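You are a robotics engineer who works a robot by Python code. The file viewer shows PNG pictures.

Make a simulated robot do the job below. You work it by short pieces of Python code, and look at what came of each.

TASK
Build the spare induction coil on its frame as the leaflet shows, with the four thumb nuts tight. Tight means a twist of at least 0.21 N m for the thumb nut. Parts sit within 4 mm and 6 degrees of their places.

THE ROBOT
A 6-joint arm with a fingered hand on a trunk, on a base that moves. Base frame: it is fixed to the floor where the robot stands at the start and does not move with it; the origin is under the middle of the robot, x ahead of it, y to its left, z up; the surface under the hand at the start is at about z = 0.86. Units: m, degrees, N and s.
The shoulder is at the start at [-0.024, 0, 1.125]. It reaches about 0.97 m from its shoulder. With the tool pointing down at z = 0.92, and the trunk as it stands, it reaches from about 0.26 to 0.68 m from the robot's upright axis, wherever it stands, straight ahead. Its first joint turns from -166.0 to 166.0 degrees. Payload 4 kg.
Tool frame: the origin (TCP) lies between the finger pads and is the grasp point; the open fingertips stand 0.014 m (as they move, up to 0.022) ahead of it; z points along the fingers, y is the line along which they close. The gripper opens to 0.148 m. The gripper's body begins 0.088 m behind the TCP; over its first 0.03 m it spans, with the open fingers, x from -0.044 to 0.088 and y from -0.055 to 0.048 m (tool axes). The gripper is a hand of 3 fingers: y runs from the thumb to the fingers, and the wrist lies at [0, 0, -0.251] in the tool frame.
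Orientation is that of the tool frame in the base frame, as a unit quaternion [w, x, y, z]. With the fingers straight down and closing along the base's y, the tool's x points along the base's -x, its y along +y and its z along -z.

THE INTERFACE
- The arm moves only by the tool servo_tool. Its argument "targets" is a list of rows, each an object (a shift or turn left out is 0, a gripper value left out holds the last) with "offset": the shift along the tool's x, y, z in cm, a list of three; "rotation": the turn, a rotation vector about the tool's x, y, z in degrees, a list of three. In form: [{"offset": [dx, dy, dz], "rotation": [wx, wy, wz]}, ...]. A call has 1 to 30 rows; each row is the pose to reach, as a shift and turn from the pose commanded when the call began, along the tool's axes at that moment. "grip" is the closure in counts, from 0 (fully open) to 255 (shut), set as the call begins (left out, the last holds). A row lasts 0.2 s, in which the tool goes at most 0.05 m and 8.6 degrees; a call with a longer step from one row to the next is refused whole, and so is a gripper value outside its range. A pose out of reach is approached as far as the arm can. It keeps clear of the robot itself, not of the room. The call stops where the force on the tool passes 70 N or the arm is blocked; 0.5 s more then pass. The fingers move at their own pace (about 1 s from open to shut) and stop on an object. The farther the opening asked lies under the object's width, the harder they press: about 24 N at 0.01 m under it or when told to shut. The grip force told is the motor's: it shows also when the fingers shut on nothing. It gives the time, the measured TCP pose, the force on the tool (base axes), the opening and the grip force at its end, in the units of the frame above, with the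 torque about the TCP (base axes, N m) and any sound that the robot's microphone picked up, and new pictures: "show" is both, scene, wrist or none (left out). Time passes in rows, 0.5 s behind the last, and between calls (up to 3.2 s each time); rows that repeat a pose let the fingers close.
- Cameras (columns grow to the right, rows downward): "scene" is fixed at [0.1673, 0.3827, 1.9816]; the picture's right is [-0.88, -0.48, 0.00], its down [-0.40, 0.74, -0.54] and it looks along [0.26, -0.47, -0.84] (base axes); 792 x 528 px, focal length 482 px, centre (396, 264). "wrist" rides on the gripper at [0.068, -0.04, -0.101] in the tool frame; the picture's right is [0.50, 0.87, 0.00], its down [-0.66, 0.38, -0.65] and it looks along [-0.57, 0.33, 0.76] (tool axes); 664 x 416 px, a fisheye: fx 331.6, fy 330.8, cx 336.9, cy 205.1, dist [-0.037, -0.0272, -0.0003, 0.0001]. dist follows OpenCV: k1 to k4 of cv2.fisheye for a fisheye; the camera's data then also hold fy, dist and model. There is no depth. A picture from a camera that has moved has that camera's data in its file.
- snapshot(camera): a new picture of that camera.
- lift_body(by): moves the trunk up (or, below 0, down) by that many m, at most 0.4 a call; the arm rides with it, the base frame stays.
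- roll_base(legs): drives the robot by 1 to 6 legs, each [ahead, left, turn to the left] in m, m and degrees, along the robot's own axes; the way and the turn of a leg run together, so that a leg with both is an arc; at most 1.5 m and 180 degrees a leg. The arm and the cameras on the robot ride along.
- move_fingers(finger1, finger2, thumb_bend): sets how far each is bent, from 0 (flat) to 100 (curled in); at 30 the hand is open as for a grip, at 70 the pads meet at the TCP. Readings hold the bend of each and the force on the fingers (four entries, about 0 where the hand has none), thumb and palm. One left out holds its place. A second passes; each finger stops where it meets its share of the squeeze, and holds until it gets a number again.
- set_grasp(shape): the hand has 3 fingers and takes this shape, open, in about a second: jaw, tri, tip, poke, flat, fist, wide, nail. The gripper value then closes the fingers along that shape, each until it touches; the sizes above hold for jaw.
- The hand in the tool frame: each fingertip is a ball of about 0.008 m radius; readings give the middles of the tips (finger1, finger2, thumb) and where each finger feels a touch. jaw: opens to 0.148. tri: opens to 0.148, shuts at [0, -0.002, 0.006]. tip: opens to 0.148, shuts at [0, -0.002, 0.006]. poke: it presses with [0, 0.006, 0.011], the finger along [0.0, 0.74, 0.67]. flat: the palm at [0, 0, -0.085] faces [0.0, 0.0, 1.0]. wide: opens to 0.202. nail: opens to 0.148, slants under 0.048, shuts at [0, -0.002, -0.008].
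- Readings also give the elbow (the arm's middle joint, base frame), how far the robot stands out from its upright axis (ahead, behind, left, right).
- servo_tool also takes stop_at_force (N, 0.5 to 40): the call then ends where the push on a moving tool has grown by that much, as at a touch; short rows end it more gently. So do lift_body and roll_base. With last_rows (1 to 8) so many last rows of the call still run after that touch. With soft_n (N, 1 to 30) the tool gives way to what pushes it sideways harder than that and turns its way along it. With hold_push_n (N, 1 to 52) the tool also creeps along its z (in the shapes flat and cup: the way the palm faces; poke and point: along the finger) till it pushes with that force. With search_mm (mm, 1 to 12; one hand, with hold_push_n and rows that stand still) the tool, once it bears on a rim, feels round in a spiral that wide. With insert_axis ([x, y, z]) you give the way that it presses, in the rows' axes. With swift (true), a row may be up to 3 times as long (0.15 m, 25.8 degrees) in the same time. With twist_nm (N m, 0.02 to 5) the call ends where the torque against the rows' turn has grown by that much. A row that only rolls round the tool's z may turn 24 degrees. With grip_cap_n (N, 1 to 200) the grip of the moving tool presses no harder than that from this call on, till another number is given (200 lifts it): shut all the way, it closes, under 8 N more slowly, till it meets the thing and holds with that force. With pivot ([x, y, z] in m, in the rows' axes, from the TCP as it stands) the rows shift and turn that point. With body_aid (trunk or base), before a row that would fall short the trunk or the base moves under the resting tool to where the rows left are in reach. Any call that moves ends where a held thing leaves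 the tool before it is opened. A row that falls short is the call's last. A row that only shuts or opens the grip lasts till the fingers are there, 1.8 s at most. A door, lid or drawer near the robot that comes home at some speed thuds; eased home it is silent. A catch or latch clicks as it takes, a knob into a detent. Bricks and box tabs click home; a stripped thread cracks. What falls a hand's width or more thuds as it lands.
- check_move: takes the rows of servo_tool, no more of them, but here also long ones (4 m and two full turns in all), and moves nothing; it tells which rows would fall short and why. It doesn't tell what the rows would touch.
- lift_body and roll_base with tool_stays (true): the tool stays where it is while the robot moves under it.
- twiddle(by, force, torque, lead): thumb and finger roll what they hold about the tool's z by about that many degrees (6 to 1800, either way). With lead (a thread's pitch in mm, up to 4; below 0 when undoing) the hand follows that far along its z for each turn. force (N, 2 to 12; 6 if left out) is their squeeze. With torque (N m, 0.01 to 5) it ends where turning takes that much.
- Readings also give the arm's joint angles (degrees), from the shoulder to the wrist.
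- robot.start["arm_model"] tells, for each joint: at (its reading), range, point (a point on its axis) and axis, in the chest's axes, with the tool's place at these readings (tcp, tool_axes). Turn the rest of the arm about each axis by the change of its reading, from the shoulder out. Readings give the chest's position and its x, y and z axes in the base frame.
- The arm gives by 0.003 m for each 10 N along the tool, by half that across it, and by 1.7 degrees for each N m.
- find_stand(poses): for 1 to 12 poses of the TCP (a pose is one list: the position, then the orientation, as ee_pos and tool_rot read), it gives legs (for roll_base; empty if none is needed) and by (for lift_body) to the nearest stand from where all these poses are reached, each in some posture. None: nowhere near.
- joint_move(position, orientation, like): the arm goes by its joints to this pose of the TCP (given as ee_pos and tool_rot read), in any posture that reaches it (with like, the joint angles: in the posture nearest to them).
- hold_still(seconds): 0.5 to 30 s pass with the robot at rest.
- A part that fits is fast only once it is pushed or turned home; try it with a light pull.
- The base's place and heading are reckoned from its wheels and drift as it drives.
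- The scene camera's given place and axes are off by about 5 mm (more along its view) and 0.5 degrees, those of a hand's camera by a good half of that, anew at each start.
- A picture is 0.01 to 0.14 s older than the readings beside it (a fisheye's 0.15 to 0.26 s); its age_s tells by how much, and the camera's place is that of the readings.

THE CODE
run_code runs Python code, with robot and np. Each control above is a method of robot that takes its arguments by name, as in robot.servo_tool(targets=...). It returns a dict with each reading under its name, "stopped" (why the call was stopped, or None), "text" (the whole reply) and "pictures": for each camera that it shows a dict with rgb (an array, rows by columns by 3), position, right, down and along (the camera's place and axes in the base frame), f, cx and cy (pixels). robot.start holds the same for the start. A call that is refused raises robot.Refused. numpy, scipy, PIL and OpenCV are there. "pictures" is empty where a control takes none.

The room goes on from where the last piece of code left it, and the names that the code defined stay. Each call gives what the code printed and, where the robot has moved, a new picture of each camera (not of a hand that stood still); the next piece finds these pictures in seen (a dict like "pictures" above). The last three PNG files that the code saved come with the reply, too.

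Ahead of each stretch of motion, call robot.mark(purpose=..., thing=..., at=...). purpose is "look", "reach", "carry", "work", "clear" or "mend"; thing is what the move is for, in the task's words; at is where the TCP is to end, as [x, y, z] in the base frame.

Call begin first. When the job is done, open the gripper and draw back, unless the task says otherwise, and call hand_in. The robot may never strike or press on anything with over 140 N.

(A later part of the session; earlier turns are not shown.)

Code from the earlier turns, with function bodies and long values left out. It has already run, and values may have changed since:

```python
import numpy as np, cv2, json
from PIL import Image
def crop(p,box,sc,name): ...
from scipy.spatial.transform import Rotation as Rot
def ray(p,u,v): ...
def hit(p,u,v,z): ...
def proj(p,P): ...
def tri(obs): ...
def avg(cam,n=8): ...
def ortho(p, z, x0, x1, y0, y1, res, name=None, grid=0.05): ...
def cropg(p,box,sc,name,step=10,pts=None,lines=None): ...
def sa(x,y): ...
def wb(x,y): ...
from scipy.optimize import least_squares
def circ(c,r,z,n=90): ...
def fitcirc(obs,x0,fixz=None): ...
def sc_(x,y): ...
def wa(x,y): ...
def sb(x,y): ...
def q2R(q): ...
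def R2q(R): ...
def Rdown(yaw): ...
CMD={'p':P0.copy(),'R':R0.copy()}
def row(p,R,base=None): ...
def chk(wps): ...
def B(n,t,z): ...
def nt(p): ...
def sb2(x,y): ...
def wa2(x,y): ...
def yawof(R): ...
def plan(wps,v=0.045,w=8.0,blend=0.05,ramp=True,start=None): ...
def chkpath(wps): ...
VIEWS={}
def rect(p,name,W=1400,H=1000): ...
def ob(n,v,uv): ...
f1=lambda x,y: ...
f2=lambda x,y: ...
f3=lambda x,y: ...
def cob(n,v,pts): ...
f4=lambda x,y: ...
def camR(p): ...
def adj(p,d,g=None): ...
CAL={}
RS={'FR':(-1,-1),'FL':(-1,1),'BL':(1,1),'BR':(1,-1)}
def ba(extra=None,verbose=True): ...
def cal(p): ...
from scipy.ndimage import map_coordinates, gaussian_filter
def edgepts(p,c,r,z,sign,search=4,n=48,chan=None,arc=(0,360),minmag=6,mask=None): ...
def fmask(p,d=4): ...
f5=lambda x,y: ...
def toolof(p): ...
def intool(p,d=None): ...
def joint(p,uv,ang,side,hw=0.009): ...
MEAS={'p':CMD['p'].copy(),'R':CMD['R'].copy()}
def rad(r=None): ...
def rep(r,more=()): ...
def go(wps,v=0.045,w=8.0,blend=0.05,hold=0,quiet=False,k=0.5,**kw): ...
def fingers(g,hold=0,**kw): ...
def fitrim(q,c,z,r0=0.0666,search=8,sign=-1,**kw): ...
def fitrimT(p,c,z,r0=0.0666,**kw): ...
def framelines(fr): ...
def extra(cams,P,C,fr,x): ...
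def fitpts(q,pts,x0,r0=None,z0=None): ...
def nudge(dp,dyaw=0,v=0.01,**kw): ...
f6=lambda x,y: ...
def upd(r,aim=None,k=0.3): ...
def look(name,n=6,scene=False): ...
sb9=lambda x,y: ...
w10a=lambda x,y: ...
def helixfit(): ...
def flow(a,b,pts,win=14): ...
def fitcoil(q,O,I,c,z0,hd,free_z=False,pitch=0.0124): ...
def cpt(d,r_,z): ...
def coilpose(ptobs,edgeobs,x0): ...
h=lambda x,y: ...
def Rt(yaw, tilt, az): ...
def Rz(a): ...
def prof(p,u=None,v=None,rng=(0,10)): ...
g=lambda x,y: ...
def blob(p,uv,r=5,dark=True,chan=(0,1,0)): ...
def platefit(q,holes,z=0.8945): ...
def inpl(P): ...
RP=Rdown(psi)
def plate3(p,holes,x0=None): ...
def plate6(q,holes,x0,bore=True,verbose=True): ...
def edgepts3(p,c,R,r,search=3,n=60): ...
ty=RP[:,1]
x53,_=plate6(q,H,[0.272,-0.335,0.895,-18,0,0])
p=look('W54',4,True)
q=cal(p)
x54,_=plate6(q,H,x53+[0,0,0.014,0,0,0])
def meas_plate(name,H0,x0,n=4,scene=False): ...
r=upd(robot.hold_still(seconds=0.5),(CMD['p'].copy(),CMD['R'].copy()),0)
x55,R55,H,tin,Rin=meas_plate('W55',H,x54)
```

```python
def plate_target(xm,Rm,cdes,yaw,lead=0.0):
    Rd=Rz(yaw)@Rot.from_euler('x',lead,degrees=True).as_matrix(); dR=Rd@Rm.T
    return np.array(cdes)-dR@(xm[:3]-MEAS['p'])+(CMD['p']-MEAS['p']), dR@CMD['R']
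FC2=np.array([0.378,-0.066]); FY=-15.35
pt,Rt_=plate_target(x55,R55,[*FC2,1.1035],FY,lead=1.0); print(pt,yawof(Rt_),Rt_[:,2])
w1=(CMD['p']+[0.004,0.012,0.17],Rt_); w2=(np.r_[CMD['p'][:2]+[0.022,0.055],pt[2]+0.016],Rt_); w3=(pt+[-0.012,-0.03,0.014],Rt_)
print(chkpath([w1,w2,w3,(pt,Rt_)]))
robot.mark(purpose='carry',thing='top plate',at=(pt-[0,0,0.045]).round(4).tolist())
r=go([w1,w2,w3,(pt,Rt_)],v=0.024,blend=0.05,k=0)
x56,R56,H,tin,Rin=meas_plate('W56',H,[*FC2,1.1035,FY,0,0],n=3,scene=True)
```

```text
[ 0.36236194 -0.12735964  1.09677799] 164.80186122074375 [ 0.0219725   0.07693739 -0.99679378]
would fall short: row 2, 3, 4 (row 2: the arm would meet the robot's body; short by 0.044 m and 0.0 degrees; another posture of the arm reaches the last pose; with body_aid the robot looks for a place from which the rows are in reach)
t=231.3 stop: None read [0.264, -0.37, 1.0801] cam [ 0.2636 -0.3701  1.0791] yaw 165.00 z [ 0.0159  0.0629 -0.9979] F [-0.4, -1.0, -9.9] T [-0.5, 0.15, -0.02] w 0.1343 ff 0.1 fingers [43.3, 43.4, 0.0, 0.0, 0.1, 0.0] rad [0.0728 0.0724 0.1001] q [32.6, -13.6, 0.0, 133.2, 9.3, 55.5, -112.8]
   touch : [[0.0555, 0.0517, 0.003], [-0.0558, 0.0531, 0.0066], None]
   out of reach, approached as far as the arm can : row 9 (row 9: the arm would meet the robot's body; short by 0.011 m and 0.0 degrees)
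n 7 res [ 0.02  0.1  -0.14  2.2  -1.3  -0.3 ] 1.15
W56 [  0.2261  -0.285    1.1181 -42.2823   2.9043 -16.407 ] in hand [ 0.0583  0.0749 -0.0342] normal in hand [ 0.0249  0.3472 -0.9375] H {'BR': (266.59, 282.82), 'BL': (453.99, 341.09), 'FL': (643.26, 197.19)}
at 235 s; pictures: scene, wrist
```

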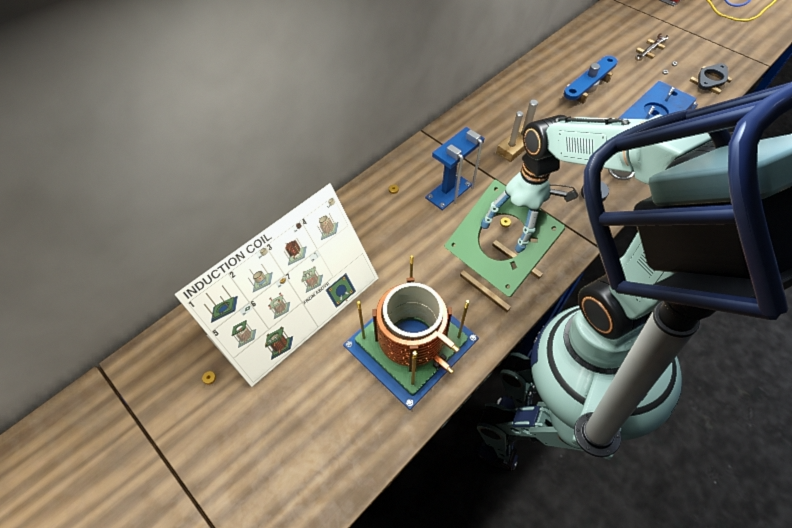

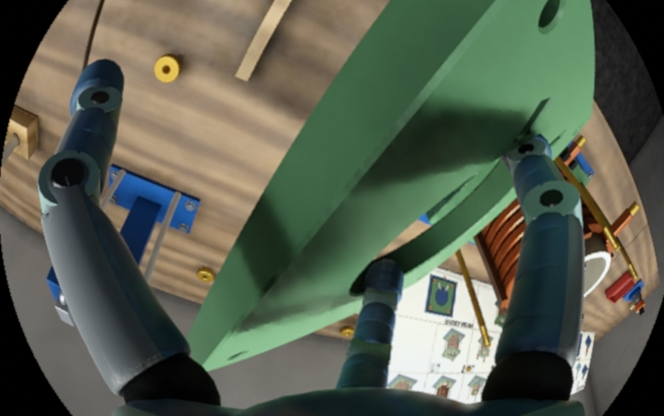

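```python
robot.mark(purpose='mend',thing='top plate',at=[0.251,-0.399,0.888])
CMD['p']=MEAS['p'].copy()+[0,0,0.003]
tgt=np.array([0.2526,-0.3943])-0.006*RP[:2,1]
r=go([(np.r_[tgt,0.99],RP),(np.r_[tgt,0.945],RP)],v=0.02,k=0); print(r['fingertips'])
r=go([(np.r_[tgt,0.890],RP)],v=0.006,k=0,stop_at_force=25); print(r['fingertips'])
p=look('W57',3,True)
```

```text
t=238.3 stop: None read [0.2495, -0.399, 0.9427] cam [ 0.2497 -0.3987  0.9426] yaw 162.13 z [-0.0108 -0.0103 -0.9999] F [-0.1, -0.7, -9.3] T [-0.45, 0.14, 0.03] w 0.1348 ff 0.1 fingers [41.2, 49.3, 0.0, 0.0, 0.0, 0.0] rad [0.0728 0.0724 0.1001] q [33.3, 4.1, 0.0, 143.4, 7.6, 26.5, -112.0]
   touch : [[0.057, 0.0536, 0.0063], [-0.0555, 0.0542, 0.0077], None]
[[0.0474, 0.0552, 0.008], [-0.0471, 0.055, 0.0087], [-0.0002, -0.1001, -0.0057]]
t=242.1 stop: None read [0.2509, -0.3985, 0.896] cam [ 0.251  -0.3986  0.8958] yaw 162.09 z [ 0.0166  0.0199 -0.9997] F [-4.3, -5.1, 14.0] T [0.54, -0.65, -0.09] w 0.1343 ff 0.0 fingers [44.3, 55.6, 0.0, 0.0, 0.0, 0.1] rad [0.0728 0.0744 0.1001] q [34.1, 12.7, 0.0, 144.6, 19.3, 17.2, -124.6]
   touch : [[0.0562, 0.0558, 0.0068], [-0.0569, 0.0548, 0.0063], None]
[[0.0474, 0.0552, 0.008], [-0.049, 0.056, 0.0073], [-0.0002, -0.1001, -0.0057]]
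at 246 s; pictures: scene, wrist
```

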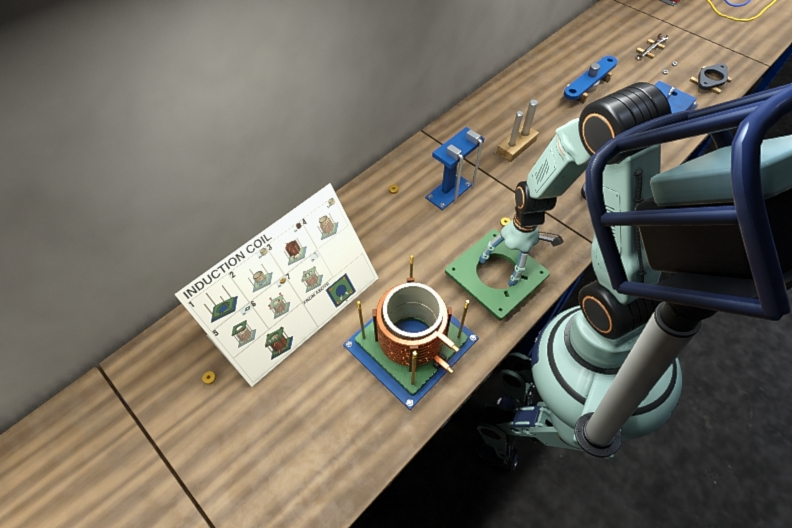

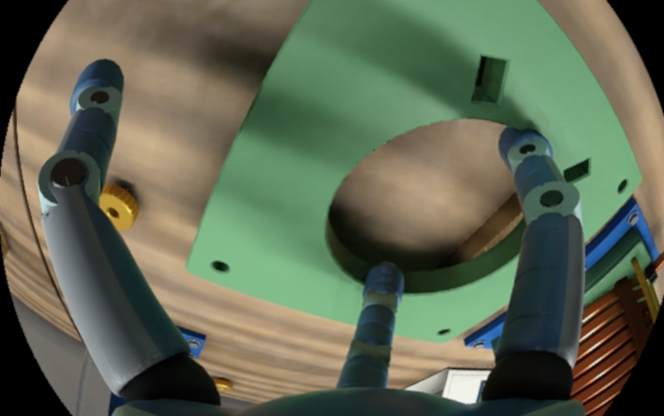

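```python
q=cal(VIEWS['W57']); p=VIEWS['W57']
H={k:blob(q,uv,r=r_) for k,uv,r_ in [('BR',(220,266),12),('BL',(444,332),8),('FL',(622,186),9)]}
x57,R57=plate6(q,H,[0.268,-0.345,0.895,-18,0,0]); print(x57, p['tR'].T@(x57[:3]-p['tp']))
print('shift from W49',inpl(x57))
R0=Rdown(163); R1=Rdown(164.65); pe=np.array([0.363,-0.119,1.10])
for w in ([(0.275,-0.40,0.96),(0.31,-0.39,1.06),(0.335,-0.33,1.115),(0.355,-0.2,1.115)],[(0.26,-0.40,0.93),(0.29,-0.39,1.03),(0.32,-0.34,1.115),(0.35,-0.2,1.115)]):
    print(chkpath([(np.array(a),R0) for a in w]+[(pe,R1),(pe-[0,0,0.05],R1)]))
```

```text
n 22 res [-0.14 -0.4   0.02 -0.35 -0.16 -0.68] 0.11
[  0.2685  -0.345    0.8949 -18.7987  -0.1738   0.0208] [-0.00014493  0.05638051  0.00223228]
shift from W49 [-0.0002  0.0012]
every row is in reach
every row is in reach
at 249 s; pictures: scene, wrist
```

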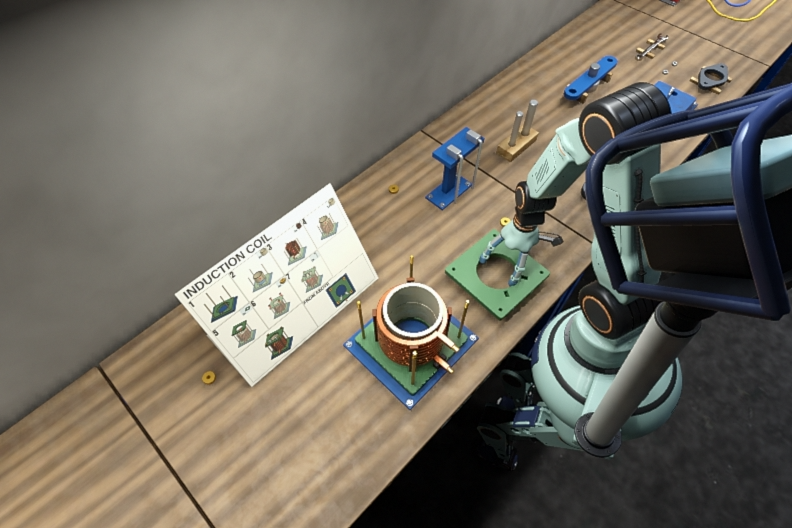

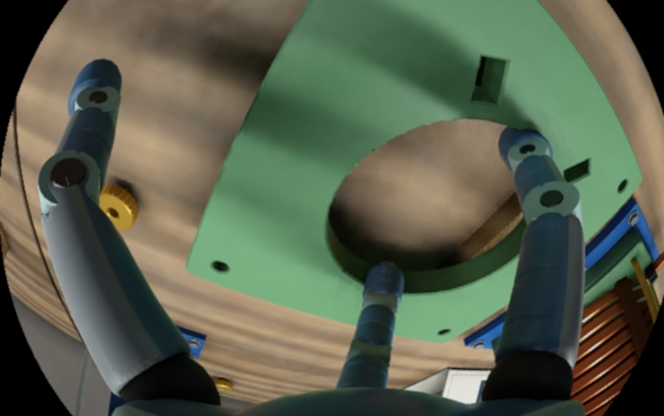

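```python
robot.mark(purpose='mend',thing='top plate',at=[0.251,-0.399,0.892])
RP2=Rdown(162.1); p0=CMD['p'].copy(); print(p0)
r=go([(np.r_[p0[:2],0.8795],RP2)],v=0.003,hold=1,k=0); print(r['fingertips'])
r=go([(np.r_[p0[:2],0.892],RP2)],v=0.005,k=0); print(r['fingertips'])
A0=(CMD['p'].copy(),CMD['R'].copy())
r=upd(robot.move_fingers(thumb_bend=47),A0,0); rep(r); print(r['fingertips'],r['bend'])
x58,R58,H,tin,Rin=meas_plate('W58',{k:(v[0],v[1]+5) for k,v in H.items()},x57,n=3)
```

```text
[ 0.25075985 -0.40001085  0.89      ]
t=251.1 stop: None read [0.2512, -0.3977, 0.8914] cam [ 0.2515 -0.3975  0.8912] yaw 161.29 z [ 0.028   0.046  -0.9985] F [-7.6, -3.8, 30.3] T [1.45, -0.75, 0.64] w 0.1344 ff 0.1 fingers [52.4, 63.8, 0.0, 0.1, 0.0, 0.0] rad [0.0737 0.0738 0.1001] q [35.1, 13.9, 0.0, 144.2, 25.1, 17.6, -130.2]
   touch : [[0.0571, 0.0531, 0.0044], [-0.0561, 0.0546, 0.0063], None]
[[0.0485, 0.0555, 0.008], [-0.0483, 0.0558, 0.0078], [-0.0002, -0.1001, -0.0057]]
t=253.2 stop: None read [0.2519, -0.3984, 0.8943] cam [ 0.2523 -0.3982  0.8941] yaw 161.91 z [ 0.0118  0.0078 -0.9999] F [0.8, 2.9, 7.1] T [0.26, -0.64, -0.01] w 0.1343 ff 0.0 fingers [47.5, 57.1, 0.0, 0.0, 0.0, 0.1] rad [0.0742 0.0738 0.1001] q [33.6, 13.0, 0.0, 144.7, 18.0, 16.5, -122.5]
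   touch : [[0.0568, 0.0543, 0.003], [-0.058, 0.055, 0.007], None]
[[0.0481, 0.0565, 0.0085], [-0.0483, 0.0558, 0.0078], [-0.0002, -0.1001, -0.0057]]
t=255.3 stop: None read [0.2505, -0.399, 0.8943] cam [ 0.251  -0.3983  0.8945] yaw 161.82 z [ 0.0078  0.0119 -0.9999] F [1.6, 3.0, 6.9] T [0.24, -0.42, -0.15] w 0.1102 ff 38.7 fingers [34.6, 43.1, 0.0, 0.0, 0.0, 0.0] rad [0.0742 0.0745 0.0603] q [33.6, 12.9, 0.0, 144.6, 17.3, 16.9, -121.8]
   mean force : [1.53, 2.75, 7.4]
   touch : [[0.0572, 0.0536, 0.0069], [-0.0575, 0.0548, 0.0061], None]
[[0.0479, 0.0567, 0.0094], [-0.0494, 0.0557, 0.0081], [-0.0001, -0.0603, 0.009]] [36.0, 35.0, 37.0]
n 14 res [-0.19 -0.04 -0.09 -0.29 -0.3  -0.5 ] 0.27
W58 [  0.2674  -0.3435   0.8958 -19.9479  -0.4567  -1.0249] in hand [ 0.0016  0.0572 -0.0005] normal in hand [ 0.0094  0.0283 -0.9996] H {'BR': (218.67, 269.03), 'BL': (444.38, 335.05), 'FL': (624.01, 187.23)}
at 255 s; pictures: scene, wrist
```

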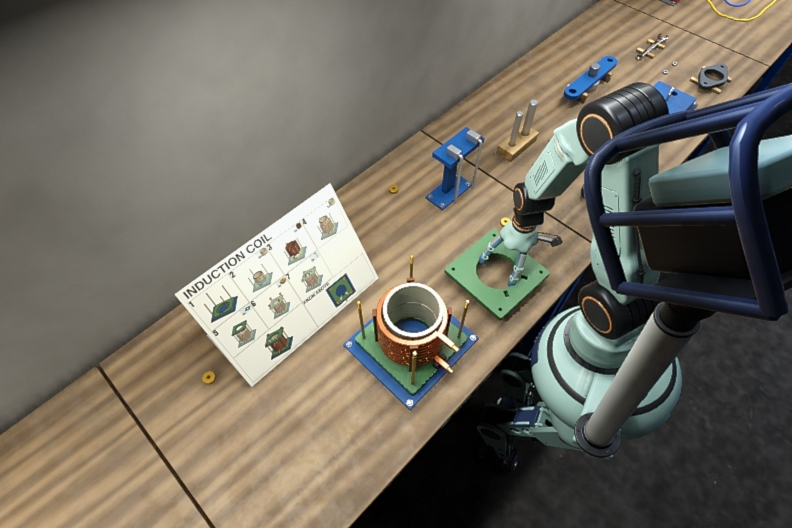

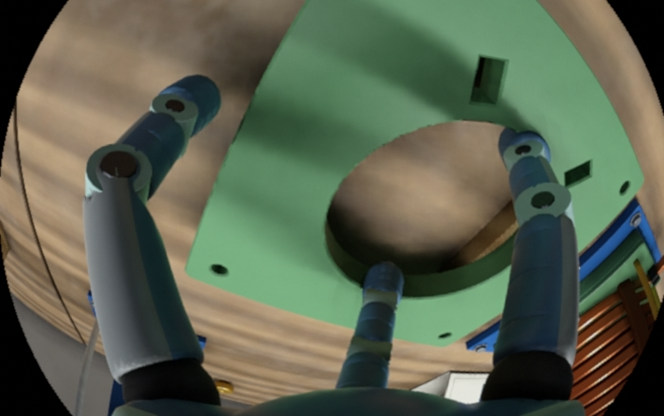

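```python
r=upd(robot.move_fingers(thumb_bend=52),A0,0); rep(r); print(r['fingertips'],r['bend'])
```

```text
t=256.1 stop: None read [0.2503, -0.3992, 0.8943] cam [ 0.2502 -0.3981  0.894 ] yaw 161.95 z [ 0.0083  0.0132 -0.9999] F [-0.7, 1.3, 6.6] T [0.24, -0.48, -0.13] w 0.0999 ff 43.7 fingers [34.9, 43.0, 0.0, 0.0, 9.8, 0.0] rad [0.0721 0.0737 0.0502] q [33.7, 12.9, 0.0, 144.6, 17.6, 16.9, -122.2]
   mean force : [0.88, 2.7, 8.07]
   touch : [[0.055, 0.0506, 0.0019], [-0.0582, 0.0541, 0.0083], [-0.0003, -0.0451, 0.0084]]
[[0.0474, 0.0543, 0.0092], [-0.049, 0.055, 0.0093], [0.0004, -0.0502, 0.0087]] [36.0, 36.0, 41.0]
at 256 s; pictures: scene, wrist
```

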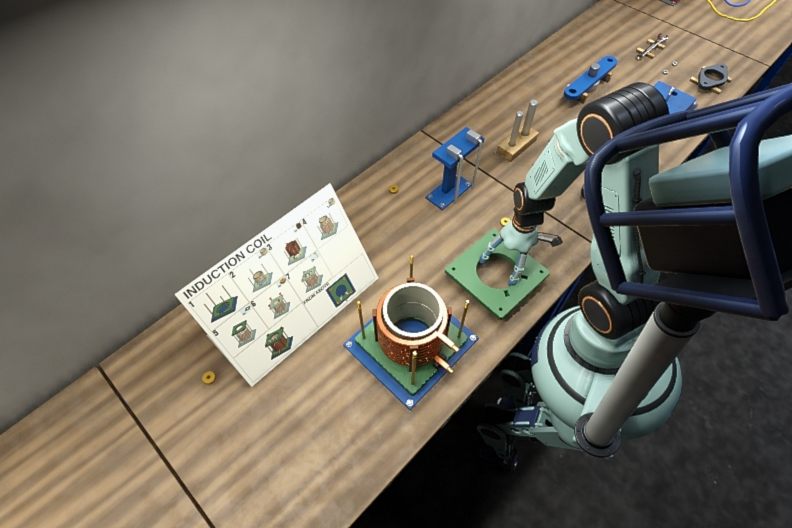

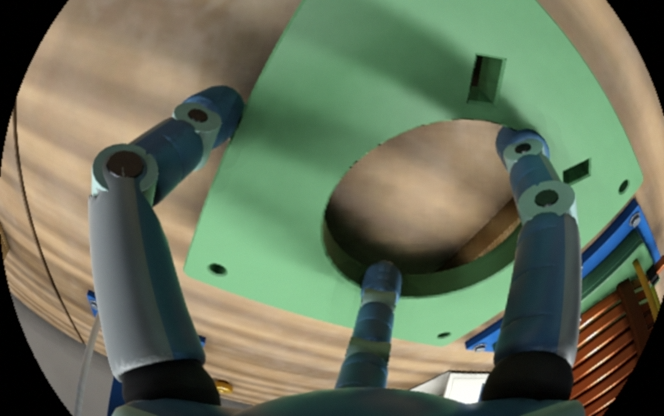

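```python
robot.mark(purpose='carry',thing='top plate',at=[0.363,-0.12,1.055])
r=go([(CMD['p']+[0.003,0,0.028],RP2)],v=0.008,hold=1,k=0); print(r['fingertips'])
x59,R59,H,tin,Rin=meas_plate('W59',H,x58+[0.003,0,0.02,0,0,0],n=3)
```

```text
t=257.8 stop: None read [0.2523, -0.4003, 0.9191] cam [ 0.2525 -0.3988  0.9187] yaw 162.23 z [-8.3e-03 -2.0e-04 -1.0e+00] F [0.2, 0.1, -9.3] T [-0.49, 0.16, -0.03] w 0.0993 ff 40.1 fingers [31.1, 38.7, 0.0, 0.0, 10.0, 0.0] rad [0.0709 0.0724 0.0513] q [33.0, 8.4, 0.0, 143.7, 10.4, 22.2, -114.5]
   touch : [[0.0564, 0.0516, 0.0082], [-0.0572, 0.0536, 0.0081], [0.0005, -0.0459, 0.0074]]
[[0.0475, 0.0526, 0.0096], [-0.048, 0.0542, 0.0085], [0.0005, -0.0513, 0.0071]]
n 10 res [-0.03 -0.15  0.03 -0.63 -0.11 -0.08] 0.07
W59 [  0.2685  -0.3467   0.9169 -18.0995   0.3738  -2.47  ] in hand [0.0006 0.0545 0.0016] normal in hand [ 0.0147  0.0403 -0.9991] H {'BR': (216.22, 270.48), 'BL': (443.98, 331.5), 'FL': (620.11, 178.23)}
at 258 s; pictures: scene, wrist
```

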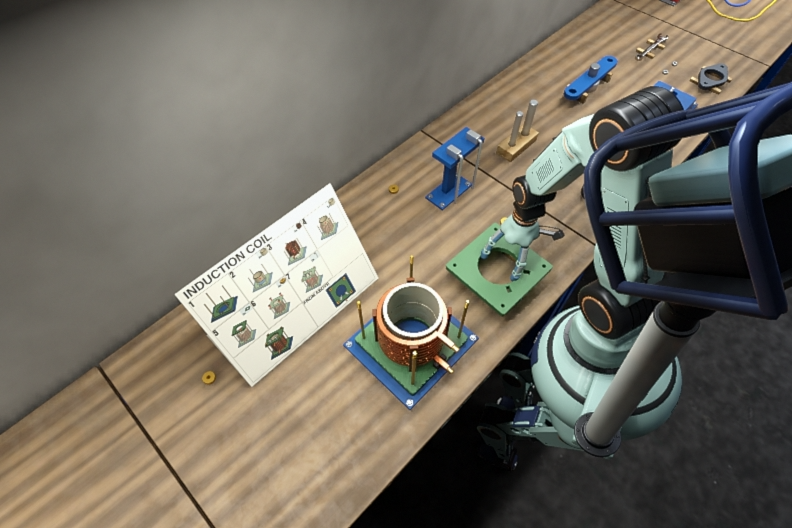

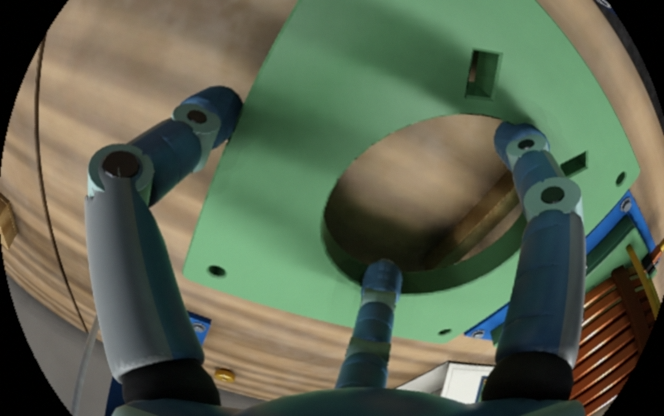

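```python
r=upd(robot.hold_still(seconds=1.0),(CMD['p'].copy(),CMD['R'].copy()),0); rep(r); print(r['fingertips'])
x60,R60,H,tin,Rin=meas_plate('W60',H,x59,n=3)
pt,Rt_=plate_target(x60,R60,[*FC2,1.1035],FY,lead=0); print(pt,yawof(Rt_),Rt_[:,2])
WP=[(np.array([0.275,-0.398,0.99]),Rt_),(np.array([0.305,-0.385,1.075]),Rt_),(np.array([0.33,-0.33,1.122]),Rt_),(pt+[-0.006,-0.04,0.016],Rt_),(pt,Rt_)]
print(chkpath(plan(WP,v=0.04)))
```

```text
t=258.8 stop: None read [0.2516, -0.3996, 0.9199] cam [ 0.2519 -0.3989  0.9196] yaw 162.19 z [ 2.0e-04  1.2e-03 -1.0e+00] F [0.0, -0.4, -10.0] T [-0.49, 0.16, -0.01] w 0.0993 ff 39.6 fingers [31.2, 38.7, 0.0, 0.0, 10.0, 0.0] rad [0.0709 0.0724 0.0513] q [33.4, 8.3, 0.0, 143.8, 11.4, 22.0, -115.9]
   mean force : [0.0, 0.1, -9.75]
   touch : [[0.0563, 0.0514, 0.0079], [-0.0572, 0.0535, 0.008], [0.0, -0.0464, 0.0069]]
[[0.0475, 0.0526, 0.0096], [-0.048, 0.0542, 0.0085], [0.0005, -0.0513, 0.0071]]
n 12 res [-0.26 -0.1  -0.03 -0.38 -0.89 -1.47] 0.44
W60 [  0.2612  -0.3401   0.9197 -22.864   -1.5913  -6.5413] in hand [ 0.0091  0.0589 -0.0001] normal in hand [ 0.0614  0.1011 -0.993 ] H {'BR': (216.31, 270.41), 'BL': (444.02, 331.45), 'FL': (620.08, 178.29)}
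[ 0.37809488 -0.12625666  1.0973624 ] 169.6997011869192 [-0.04224917  0.10933386 -0.9931068 ]
every row is in reach
at 259 s; pictures: scene, wrist
```

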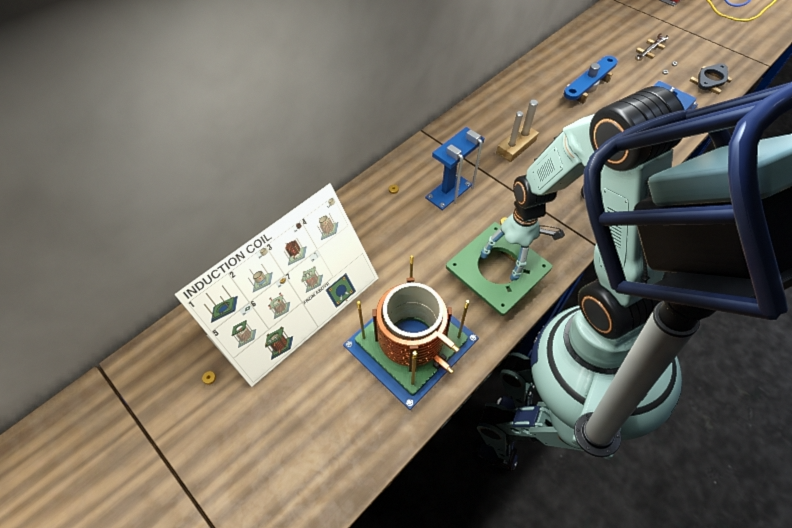

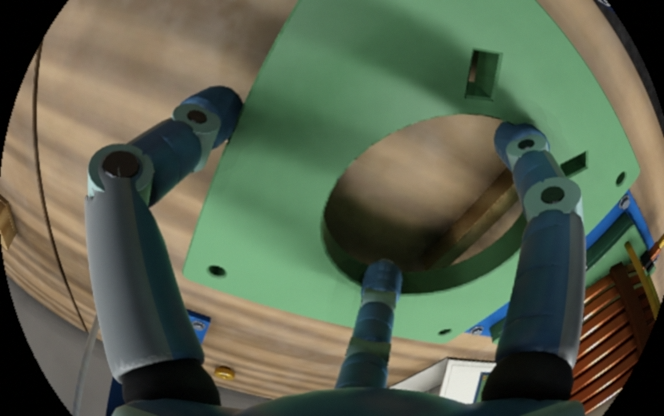

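```python
def gch(p): 
    g=p['rgb'].astype(float); return gaussian_filter(g[...,1]-g[...,0],0.6), gaussian_filter(g.mean(2),0.6)
def model_pts(a=0.1,rb=0.056):
    M=[]
    for s_ in np.linspace(-0.09,0.09,31):
        M+= [((s_,-a,0),(0,-1,0),'R'),((s_,a,0),(0,1,0),'L'),((a,s_,0),(1,0,0),'B'),((-a,s_,0),(-1,0,0),'F')]
    for an in np.linspace(0,2*np.pi,72,endpoint=False): M.append(((rb*np.cos(an),rb*np.sin(an),0),(-np.cos(an),-np.sin(an),0),'O'))
    return M
def TT(x): return Rot.from_euler('zyx',x[3:6],degrees=True).as_matrix()
def find_edges(q,x,search=3):
    G,Y=gch(q); mask=fmask(q,5); R=TT(x); out=[]
    for P,nv,tag in model_pts():
        Pw=x[:3]+R@np.array(P); nw=R@np.array(nv,float); tw=np.cross(R[:,2],nw)
        u=proj(q,Pw)
        if u[0]<0: continue
        tt=proj(q,Pw+1e-3*tw)-u; tt/=np.linalg.norm(tt); nn=np.array([tt[1],-tt[0]])
        if nn@(proj(q,Pw+1e-3*nw)-u)<0: nn=-nn
        ss=np.arange(-search,search+.01,0.2); U=u+ss[:,None]*nn
        if U.min()<2 or U[:,0].max()>G.shape[1]-3 or U[:,1].max()>G.shape[0]-3 or mask[U[:,1].astype(int),U[:,0].astype(int)].any(): continue
        wall=(q['position']-Pw)@nw>0   # the wall faces the camera: bright top against dark wall
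        img=Y if wall else G
        gr=-np.gradient(np.mean([map_coordinates(img,[U[:,1]+k*tt[1],U[:,0]+k*tt[0]],order=3,prefilter=False) for k in(-1,0,1)],0),ss); i=gr.argmax()
        if gr[i]<5 or i<2 or i>len(ss)-3: continue
        w=np.clip(gr-0.6*gr[i],0,None); w[np.abs(ss-ss[i])>2]=0; out.append((P,nn,u+(w@ss/w.sum())*nn,tag))
    return out
def plate_e(qs,Hs,x0,fix=None,verbose=True,wh=3):
    x=np.array(x0,float)
    for sr in (5,3,2.5):
        E=[find_edges(q,x,sr) if q.get('model')=='fisheye' else [] for q in qs]
        def f(x):
            R=TT(x); res=[]
            for q,H,e in zip(qs,Hs,E):
                A=np.array([list(np.array(RS[k])*0.0823)+[0] for k in H]); res.append(wh*(proj(q,x[:3]+A@R.T)-np.array([H[k] for k in H],float)).ravel())
                if e: res.append(((proj(q,x[:3]+np.array([a[0] for a in e])@R.T)-np.array([a[2] for a in e]))*np.array([a[1] for a in e])).sum(1))
            return np.concatenate(res)
        o=least_squares(f,x,loss='soft_l1',f_scale=0.5,x_scale=[.001,.001,.001,1,1,1]); x=o.x
    if verbose:
        n0=2*len(Hs[0]); e=E[0]; rr=o.fun[n0:n0+len(e)]; tags=np.array([a[3] for a in e])
        print('holes',np.round(o.fun[:n0]/wh,2),{t:(int((tags==t).sum()),round(float(np.median(rr[tags==t])),2)) for t in set(tags)},'rest',np.round(o.fun[n0+len(e):]/wh,2))
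    return np.round(x,4),TT(x)
def holes(q,x,keys=('BR','BL','FL'),rs=(13,9,9)):
    return {k:blob(q,proj(q,x[:3]+TT(x)@np.r_[np.array(RS[k])*0.0823,0]),r=r_) for k,r_ in zip(keys,rs)}
for nm,x0 in [('W49',[0.2683,-0.3462,0.8945,-17.86,0,0]),('W53',x53),('W57',x57),('W59',x59),('W60',x59)]:
    p=VIEWS[nm]; q=cal(p); x0=np.array(x0); x,R=plate_e([q],[holes(q,x0)],x0); print(nm,x,np.round(p['tR'].T@(x[:3]-p['tp']),4),np.round((p['tR'].T@R)[:,2],4))
x60,R60=x,R
```

```text
holes [-0.46  0.02  0.17  0.11  0.47 -0.11] {np.str_('L'): (19, -0.1), np.str_('R'): (21, 0.05), np.str_('F'): (18, -0.04), np.str_('B'): (23, -0.12), np.str_('O'): (50, -0.05)} rest []
W49 [  0.2684  -0.3463   0.8946 -17.7459   0.0682   0.1137] [-0.0006  0.0413  0.0296] [-0.0098 -0.0022 -0.9999]
holes [-0.2   0.21  0.29 -0.08  0.12 -0.76] {np.str_('L'): (1, -0.8), np.str_('R'): (12, 1.13), np.str_('F'): (23, -0.07), np.str_('B'): (25, -0.16), np.str_('O'): (38, -0.05)} rest []
W53 [ 2.72300e-01 -3.33000e-01  8.95600e-01 -1.78357e+01  6.40000e-03
  2.78000e-02] [ 0.0003  0.0641 -0.0077] [ 0.0051 -0.0027 -1.    ]
holes [-0.5   0.19  0.03 -0.11  0.15 -0.42] {np.str_('L'): (4, -0.31), np.str_('R'): (24, 0.03), np.str_('F'): (22, -0.11), np.str_('B'): (24, -0.08), np.str_('O'): (44, -0.18)} rest []
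W57 [  0.2686  -0.3452   0.8953 -18.7156  -0.0888   0.0274] [-0.0003  0.0562  0.0018] [-0.0083  0.0231 -0.9997]
holes [-0.47  0.22  0.21 -0.06  0.02 -0.45] {np.str_('L'): (2, -0.44), np.str_('R'): (20, 0.1), np.str_('F'): (21, -0.12), np.str_('B'): (24, -0.16), np.str_('O'): (43, -0.16)} rest []
W59 [  0.2687  -0.3473   0.917  -17.7638   0.2564  -2.1976] [0.0002 0.054  0.0015] [ 0.0153  0.0351 -0.9993]
holes [-0.52  0.26  0.21 -0.02  0.06 -0.58] {np.str_('L'): (3, -0.19), np.str_('R'): (20, 0.1), np.str_('F'): (21, -0.11), np.str_('B'): (24, -0.15), np.str_('O'): (44, -0.14)} rest []
W60 [  0.2681  -0.3475   0.9181 -17.8184  -0.2402  -2.1189] [0.0003 0.0539 0.0015] [ 0.0155  0.0351 -0.9993]
at 259 s; pictures: none, as the robot has not moved
```

```python
np.set_printoptions(suppress=True)
pt,Rt_=plate_target(x60,R60,[*FC2,1.1015],FY,lead=0); print(pt,yawof(Rt_),Rt_[:,2])
WP=[(np.array([0.275,-0.398,0.99]),Rt_),(np.array([0.305,-0.385,1.075]),Rt_),(np.array([0.33,-0.33,1.124]),Rt_),(pt+[-0.006,-0.04,0.016],Rt_),(pt,Rt_)]
c=chkpath(plan(WP,v=0.04)); print(c)
if c.startswith('every'):
    robot.mark(purpose='carry',thing='top plate',at=(pt-[0,0,0.044]).round(4).tolist())
    r=go(WP,v=0.02,blend=0.05,k=0,hold=1); print(r['fingertips'])
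    p=look('W61',4,True); q=cal(p)
    tin=np.array([0.0003,0.0539,0.0015]); Rin=VIEWS['W60']['tR'].T@R60
    def guess(p): return np.r_[p['tp']+p['tR']@tin,Rot.from_matrix(p['tR']@Rin).as_euler('zyx',degrees=True)]
    x0=guess(p); print(np.round(x0,4)); x61,R61=plate_e([q],[holes(q,x0)],x0); print(x61,np.round(p['tR'].T@(x61[:3]-p['tp']),4),np.round((p['tR'].T@R61)[:,2],4))
```

```text
[ 0.36588856 -0.11918164  1.10156592] 164.57886264497972 [-0.00577714  0.03675925 -0.99930745]
every row is in reach
t=263.9 stop: None read [0.3646, -0.1189, 1.1019] cam [ 0.3647 -0.1183  1.1012] yaw 164.76 z [-0.0091  0.0366 -0.9993] F [0.5, 0.6, -9.9] T [-0.51, 0.14, -0.03] w 0.0995 ff 39.8 fingers [31.0, 38.2, 0.0, 0.0, 10.2, 0.1] rad [0.0709 0.0724 0.0513] q [-19.1, -3.3, 0.0, 116.8, -0.3, 59.1, -55.6]
   touch : [[0.0561, 0.0523, 0.0081], [-0.0564, 0.0535, 0.0085], [-0.0004, -0.0473, 0.0074]]
[[0.0475, 0.0526, 0.0096], [-0.048, 0.0542, 0.0085], [0.0005, -0.0513, 0.0071]]
[  0.3786  -0.0662   1.1015 -15.2537   0.1983  -0.079 ]
holes [-0.58  0.01  0.3   0.09  0.72 -0.58] {np.str_('L'): (19, -0.27), np.str_('R'): (14, -0.02), np.str_('F'): (21, -0.17), np.str_('B'): (24, -0.2), np.str_('O'): (38, -0.25)} rest []
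[  0.3784  -0.0663   1.1008 -15.4394   0.1874  -0.4611] [0.0004 0.0537 0.0022] [ 0.0174  0.0415 -0.999 ]
at 264 s; pictures: scene, wrist
```

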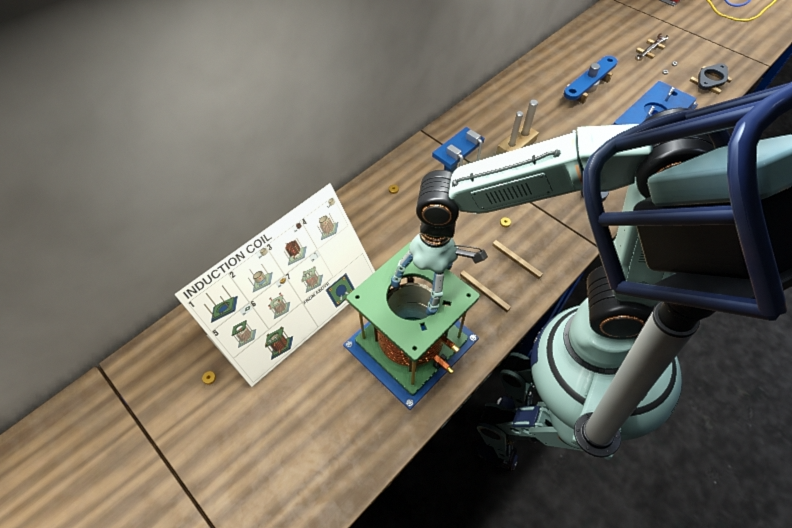

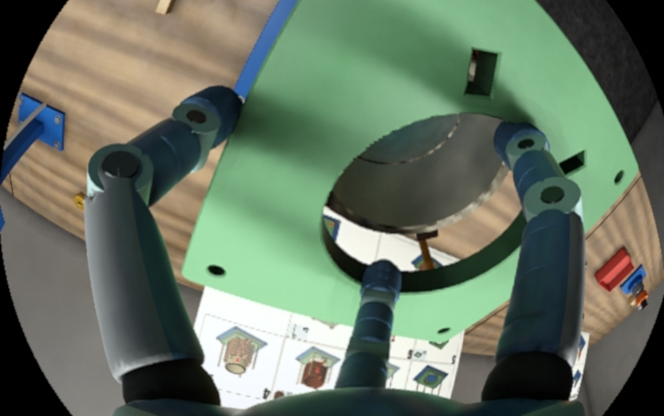

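```python
s0=adj(VIEWS['W57_s'],CAL['ds']); s1=adj(VIEWS['W61_s'],CAL['ds'])
def rodp(k,z,c=FC2,yaw=FY): return np.r_[c+Rz(yaw)[:2,:2]@(np.array(RS[k])*0.0823),z]
Hs={k:blob(s1,proj(s1,rodp(k,1.1008)),r=4) for k in('FL','BL','FR')}; print(Hs)
for k in Hs: print(k,'hole',np.round(hit(s1,*Hs[k],1.1008)[:2]-rodp(k,0)[:2],4))
lines=[[rodp(k,0.95),rodp(k,1.0755)] for k in RS]
ims=[]
for s in (s0,s1):
    rowi=[]
    for k in ('BL','FL','FR','BR'):
        u=proj(s,rodp(k,1.08)); b=(u[0]-12,u[1]-14,u[0]+12,u[1]+26)
        rowi.append(cropg(s,b,14,None,step=0,pts=[rodp(k,1.0755),rodp(k,1.1008),rodp(k,1.04),rodp(k,1.0)])[:559,:335])
    ims.append(np.hstack(rowi))
Image.fromarray(np.vstack(ims)).save('a.png')
cropg(q,(320,100,540,300),6,'b.png',step=20,pts=[rodp('BL',z) for z in(1.0,1.02,1.04,1.06,1.0755)])
```

```text
{'FL': (np.float64(414.16), np.float64(347.72)), 'BL': (np.float64(356.92), np.float64(296.58)), 'FR': (np.float64(468.17), np.float64(294.76))}
FL hole [0.0016 0.0014]
BL hole [0.0005 0.0019]
FR hole [0.0019 0.0013]
at 264 s; pictures: a.png, b.png
```

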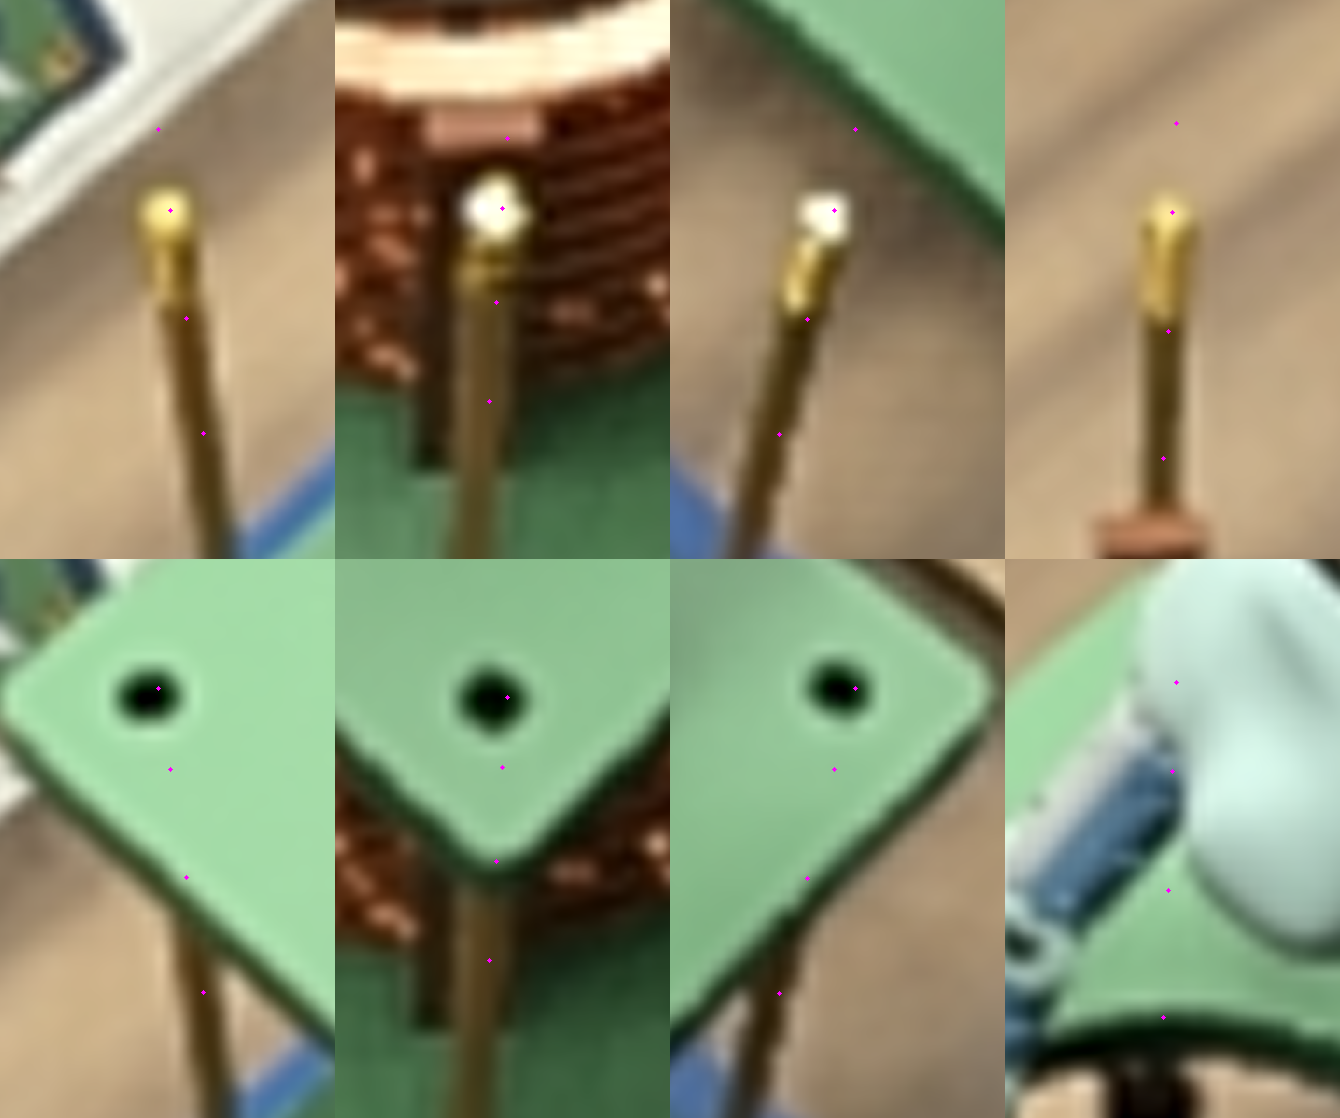

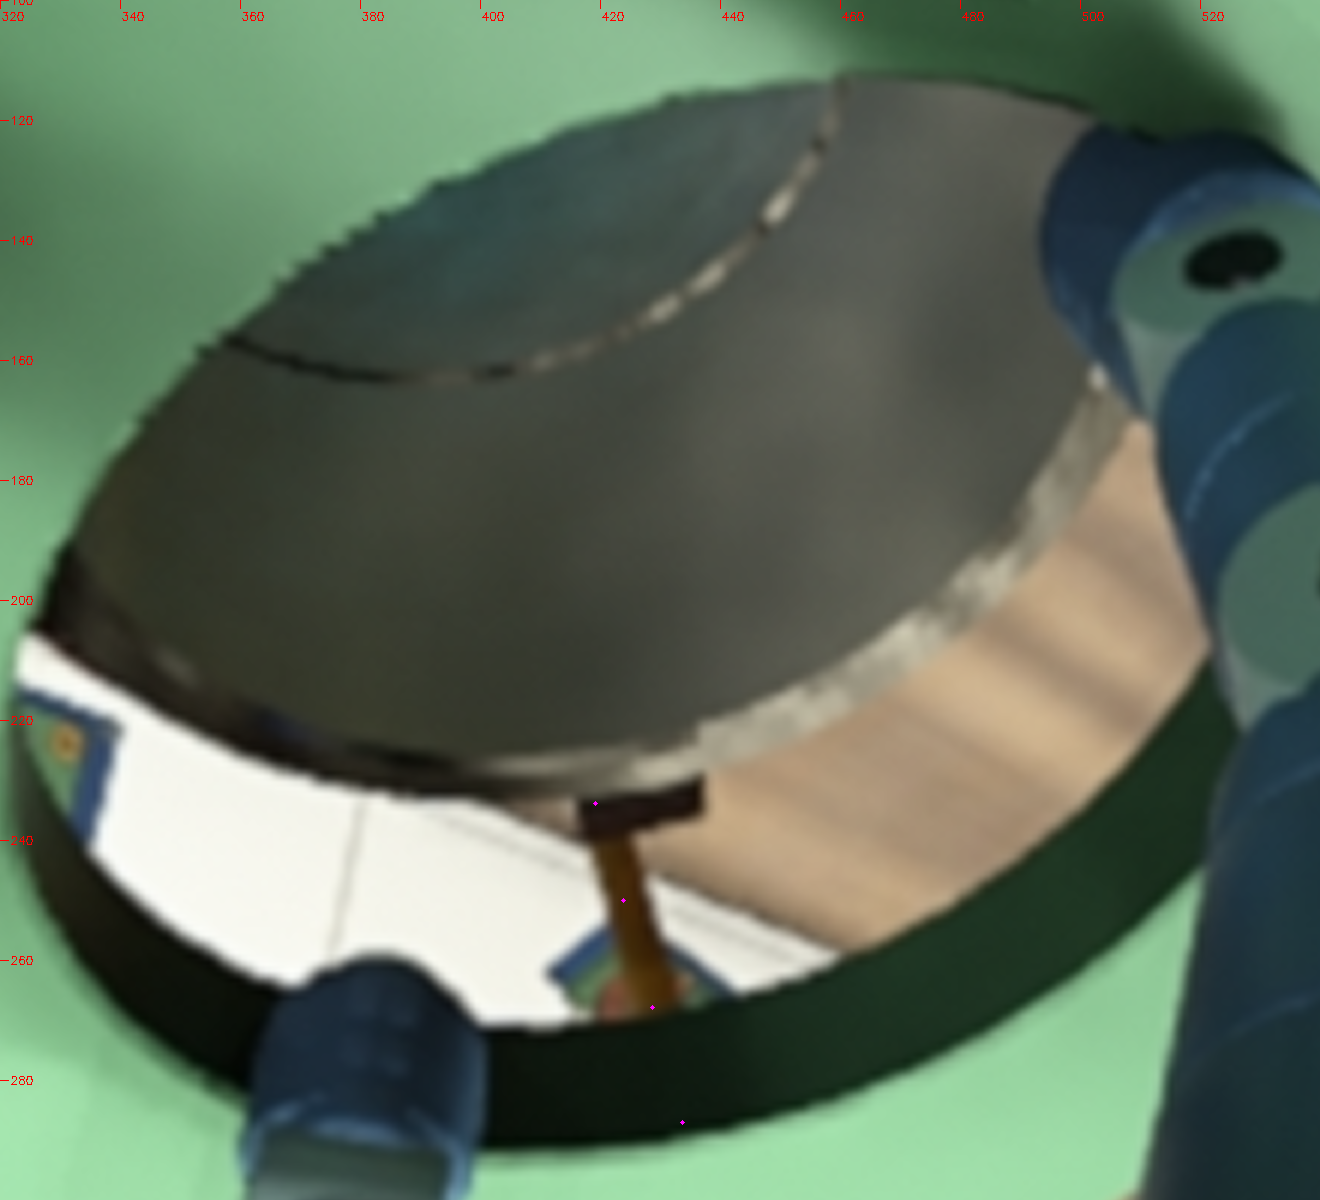

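```python
def rod_lat(s,k,zs,half=5):
    g=gaussian_filter(s['rgb'].astype(float)[...,2],0.4); out=[]
    for z in zs:
        P=rodp(k,z); u=proj(s,P); tt=proj(s,P+[0,0,0.001])-u; tt/=np.linalg.norm(tt); nn=np.array([-tt[1],tt[0]]); nn*=np.sign(nn[0])
        ss=np.arange(-half,half+.01,0.1); U=u+ss[:,None]*nn; pr=map_coordinates(g,[U[:,1],U[:,0]],order=3,prefilter=False); gr=np.gradient(pr,ss)
        def pk(gr):
            i=gr.argmax(); w=np.clip(gr-0.6*gr[i],0,None); w[np.abs(ss-ss[i])>1.5]=0; return w@ss/w.sum()
        out.append((pk(-gr)+pk(gr))/2)
    return np.array(out),nn
for k,zs in [('BL',np.arange(1.0,1.04,0.004)),('FR',np.arange(1.0,1.04,0.004)),('BR',np.arange(1.0,1.04,0.004)),('FL',np.arange(0.93,0.96,0.004))]:
    o,nn=rod_lat(s0,k,zs,4); print(k,np.round(np.median(o),2),np.round(o.std(),2), 'hole', np.round((np.array(Hs[k])-proj(s1,rodp(k,1.1008)))@nn,2) if k in Hs else '')
o,nn=rod_lat(q,'BL',np.arange(1.018,1.032,0.002),8); print('wrist BL',np.round(o,2),'hole',(np.array(holes(q,x61)['BL'])-proj(q,rodp('BL',1.1004)))@nn)
```

```text
BL -0.25 0.07 hole -0.77
FR -0.48 0.09 hole -1.06
BR -0.15 0.05 hole 
FL -0.53 0.06 hole -1.05
wrist BL [0.63 0.73 0.67 0.47 0.79 0.81 1.24 1.97] hole -1.1547527881431972
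at 264 s; pictures: none, as the robot has not moved
```

```python
pt,Rt_=plate_target(x61,R61,[0.3771,-0.0660,1.0955],FY)
r=go([(pt,Rt_)],v=0.003,k=0)
print('err',np.round((MEAS['p']-(pt-(CMD['p']*0)))*1e3,2))
r=go([(pt-[0,0,0.022],Rt_)],v=0.002,k=0,stop_at_force=4)
p=look('W62',4,True); q=cal(p); x0=guess(p); x62,R62=plate_e([q],[holes(q,x0)],x0); print(x62,np.round(p['tR'].T@(x62[:3]-p['tp']),4),np.round((p['tR'].T@R62)[:,2],4))
```

```text
t=264.8 stop: None read [0.3626, -0.1192, 1.0946] cam [ 0.3622 -0.1182  1.0945] yaw 164.82 z [-0.0076  0.0475 -0.9988] F [-0.5, 0.5, -9.7] T [-0.49, 0.16, 0.03] w 0.0995 ff 40.2 fingers [31.2, 38.3, 0.1, 0.1, 10.3, 0.0] rad [0.0709 0.0724 0.0513] q [-18.8, -3.3, 0.0, 118.1, 0.4, 57.6, -56.3]
   touch : [[0.0559, 0.0522, 0.0079], [-0.0565, 0.0532, 0.0078], [-0.0002, -0.0468, 0.0075]]
err [-2.45  0.73 -1.34]
t=267.7 stop: None read [0.3623, -0.1179, 1.0738] cam [ 0.3624 -0.1177  1.0735] yaw 164.73 z [-0.0063  0.0479 -0.9988] F [1.7, -0.9, -9.2] T [-0.54, 0.1, -0.02] w 0.0994 ff 40.5 fingers [31.4, 38.4, 0.0, 0.1, 10.7, 0.0] rad [0.0709 0.0714 0.0513] q [-18.7, -1.7, 0.0, 120.1, 0.4, 53.9, -56.4]
   touch : [[0.0563, 0.0517, 0.0085], [-0.0574, 0.0525, 0.0074], [-0.0003, -0.0468, 0.0062]]
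holes [-1.02 -0.06 -0.12 -0.1  -0.58  1.16] {np.str_('L'): (19, -0.26), np.str_('R'): (14, -0.35), np.str_('F'): (21, 0.16), np.str_('B'): (24, -0.03), np.str_('O'): (37, -0.18)} rest []
[  0.3764  -0.0659   1.0733 -15.4545  -0.1163   0.0536] [0.0002 0.0536 0.0026] [ 0.0205  0.0431 -0.9989]
at 268 s; pictures: scene, wrist
```

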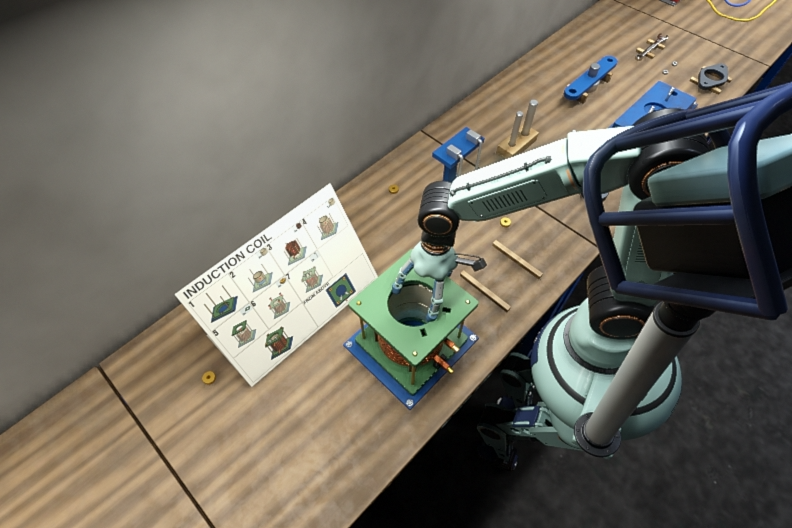

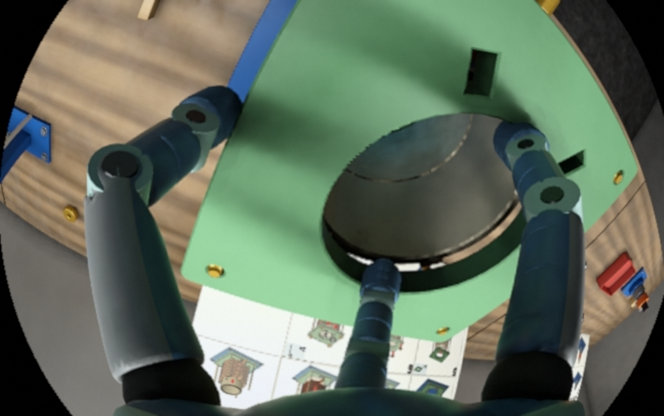

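```python
r=go([(CMD['p']-[0,0,0.032],CMD['R'])],v=0.003,k=0,stop_at_force=14)
p=look('W63',4,True); q=cal(p); x0=guess(p); x63,R63=plate_e([q],[holes(q,x0)],x0,wh=0.01); print(x63,np.round(p['tR'].T@(x63[:3]-p['tp']),4),np.round((p['tR'].T@R63)[:,2],4))
cropg(q,(170,80,664,370),3,'a.png',step=50)
```

```text
t=269.6 stop: stopped in row 7: the force on the tool changed by as much as was asked; the commanded pose now lies on the row's line, as far along as the tool got read [0.3629, -0.1179, 1.0629] cam [ 0.3633 -0.1177  1.0627] yaw 164.74 z [-0.0056  0.0519 -0.9986] F [-0.1, -0.1, -6.3] T [-0.39, 0.03, -0.01] w 0.0995 ff 40.7 fingers [31.6, 39.5, 0.0, 0.0, 10.8, 0.0] rad [0.0709 0.0714 0.0513] q [-18.4, -0.9, 0.0, 121.1, 0.7, 52.0, -56.8]
   touch : [[0.0564, 0.0515, 0.0082], [-0.0566, 0.0531, 0.0081], [-0.0001, -0.0471, 0.0065]]
   stopped in row 7 : the force on the tool changed by as much as was asked; the commanded pose now lies on the row's line, as far along as the tool got
holes [-1.39 -2.08 -2.46 -2.75 -4.08 -0.77] {np.str_('L'): (18, -0.32), np.str_('R'): (14, -0.04), np.str_('F'): (21, 0.01), np.str_('B'): (22, -0.13), np.str_('O'): (34, -0.26)} rest []
[  0.3772  -0.0659   1.0625 -15.6254  -0.1982  -0.0174] [0.0002 0.0536 0.0028] [ 0.0226  0.048  -0.9986]
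at 270 s; pictures: scene, wrist, a.png
```

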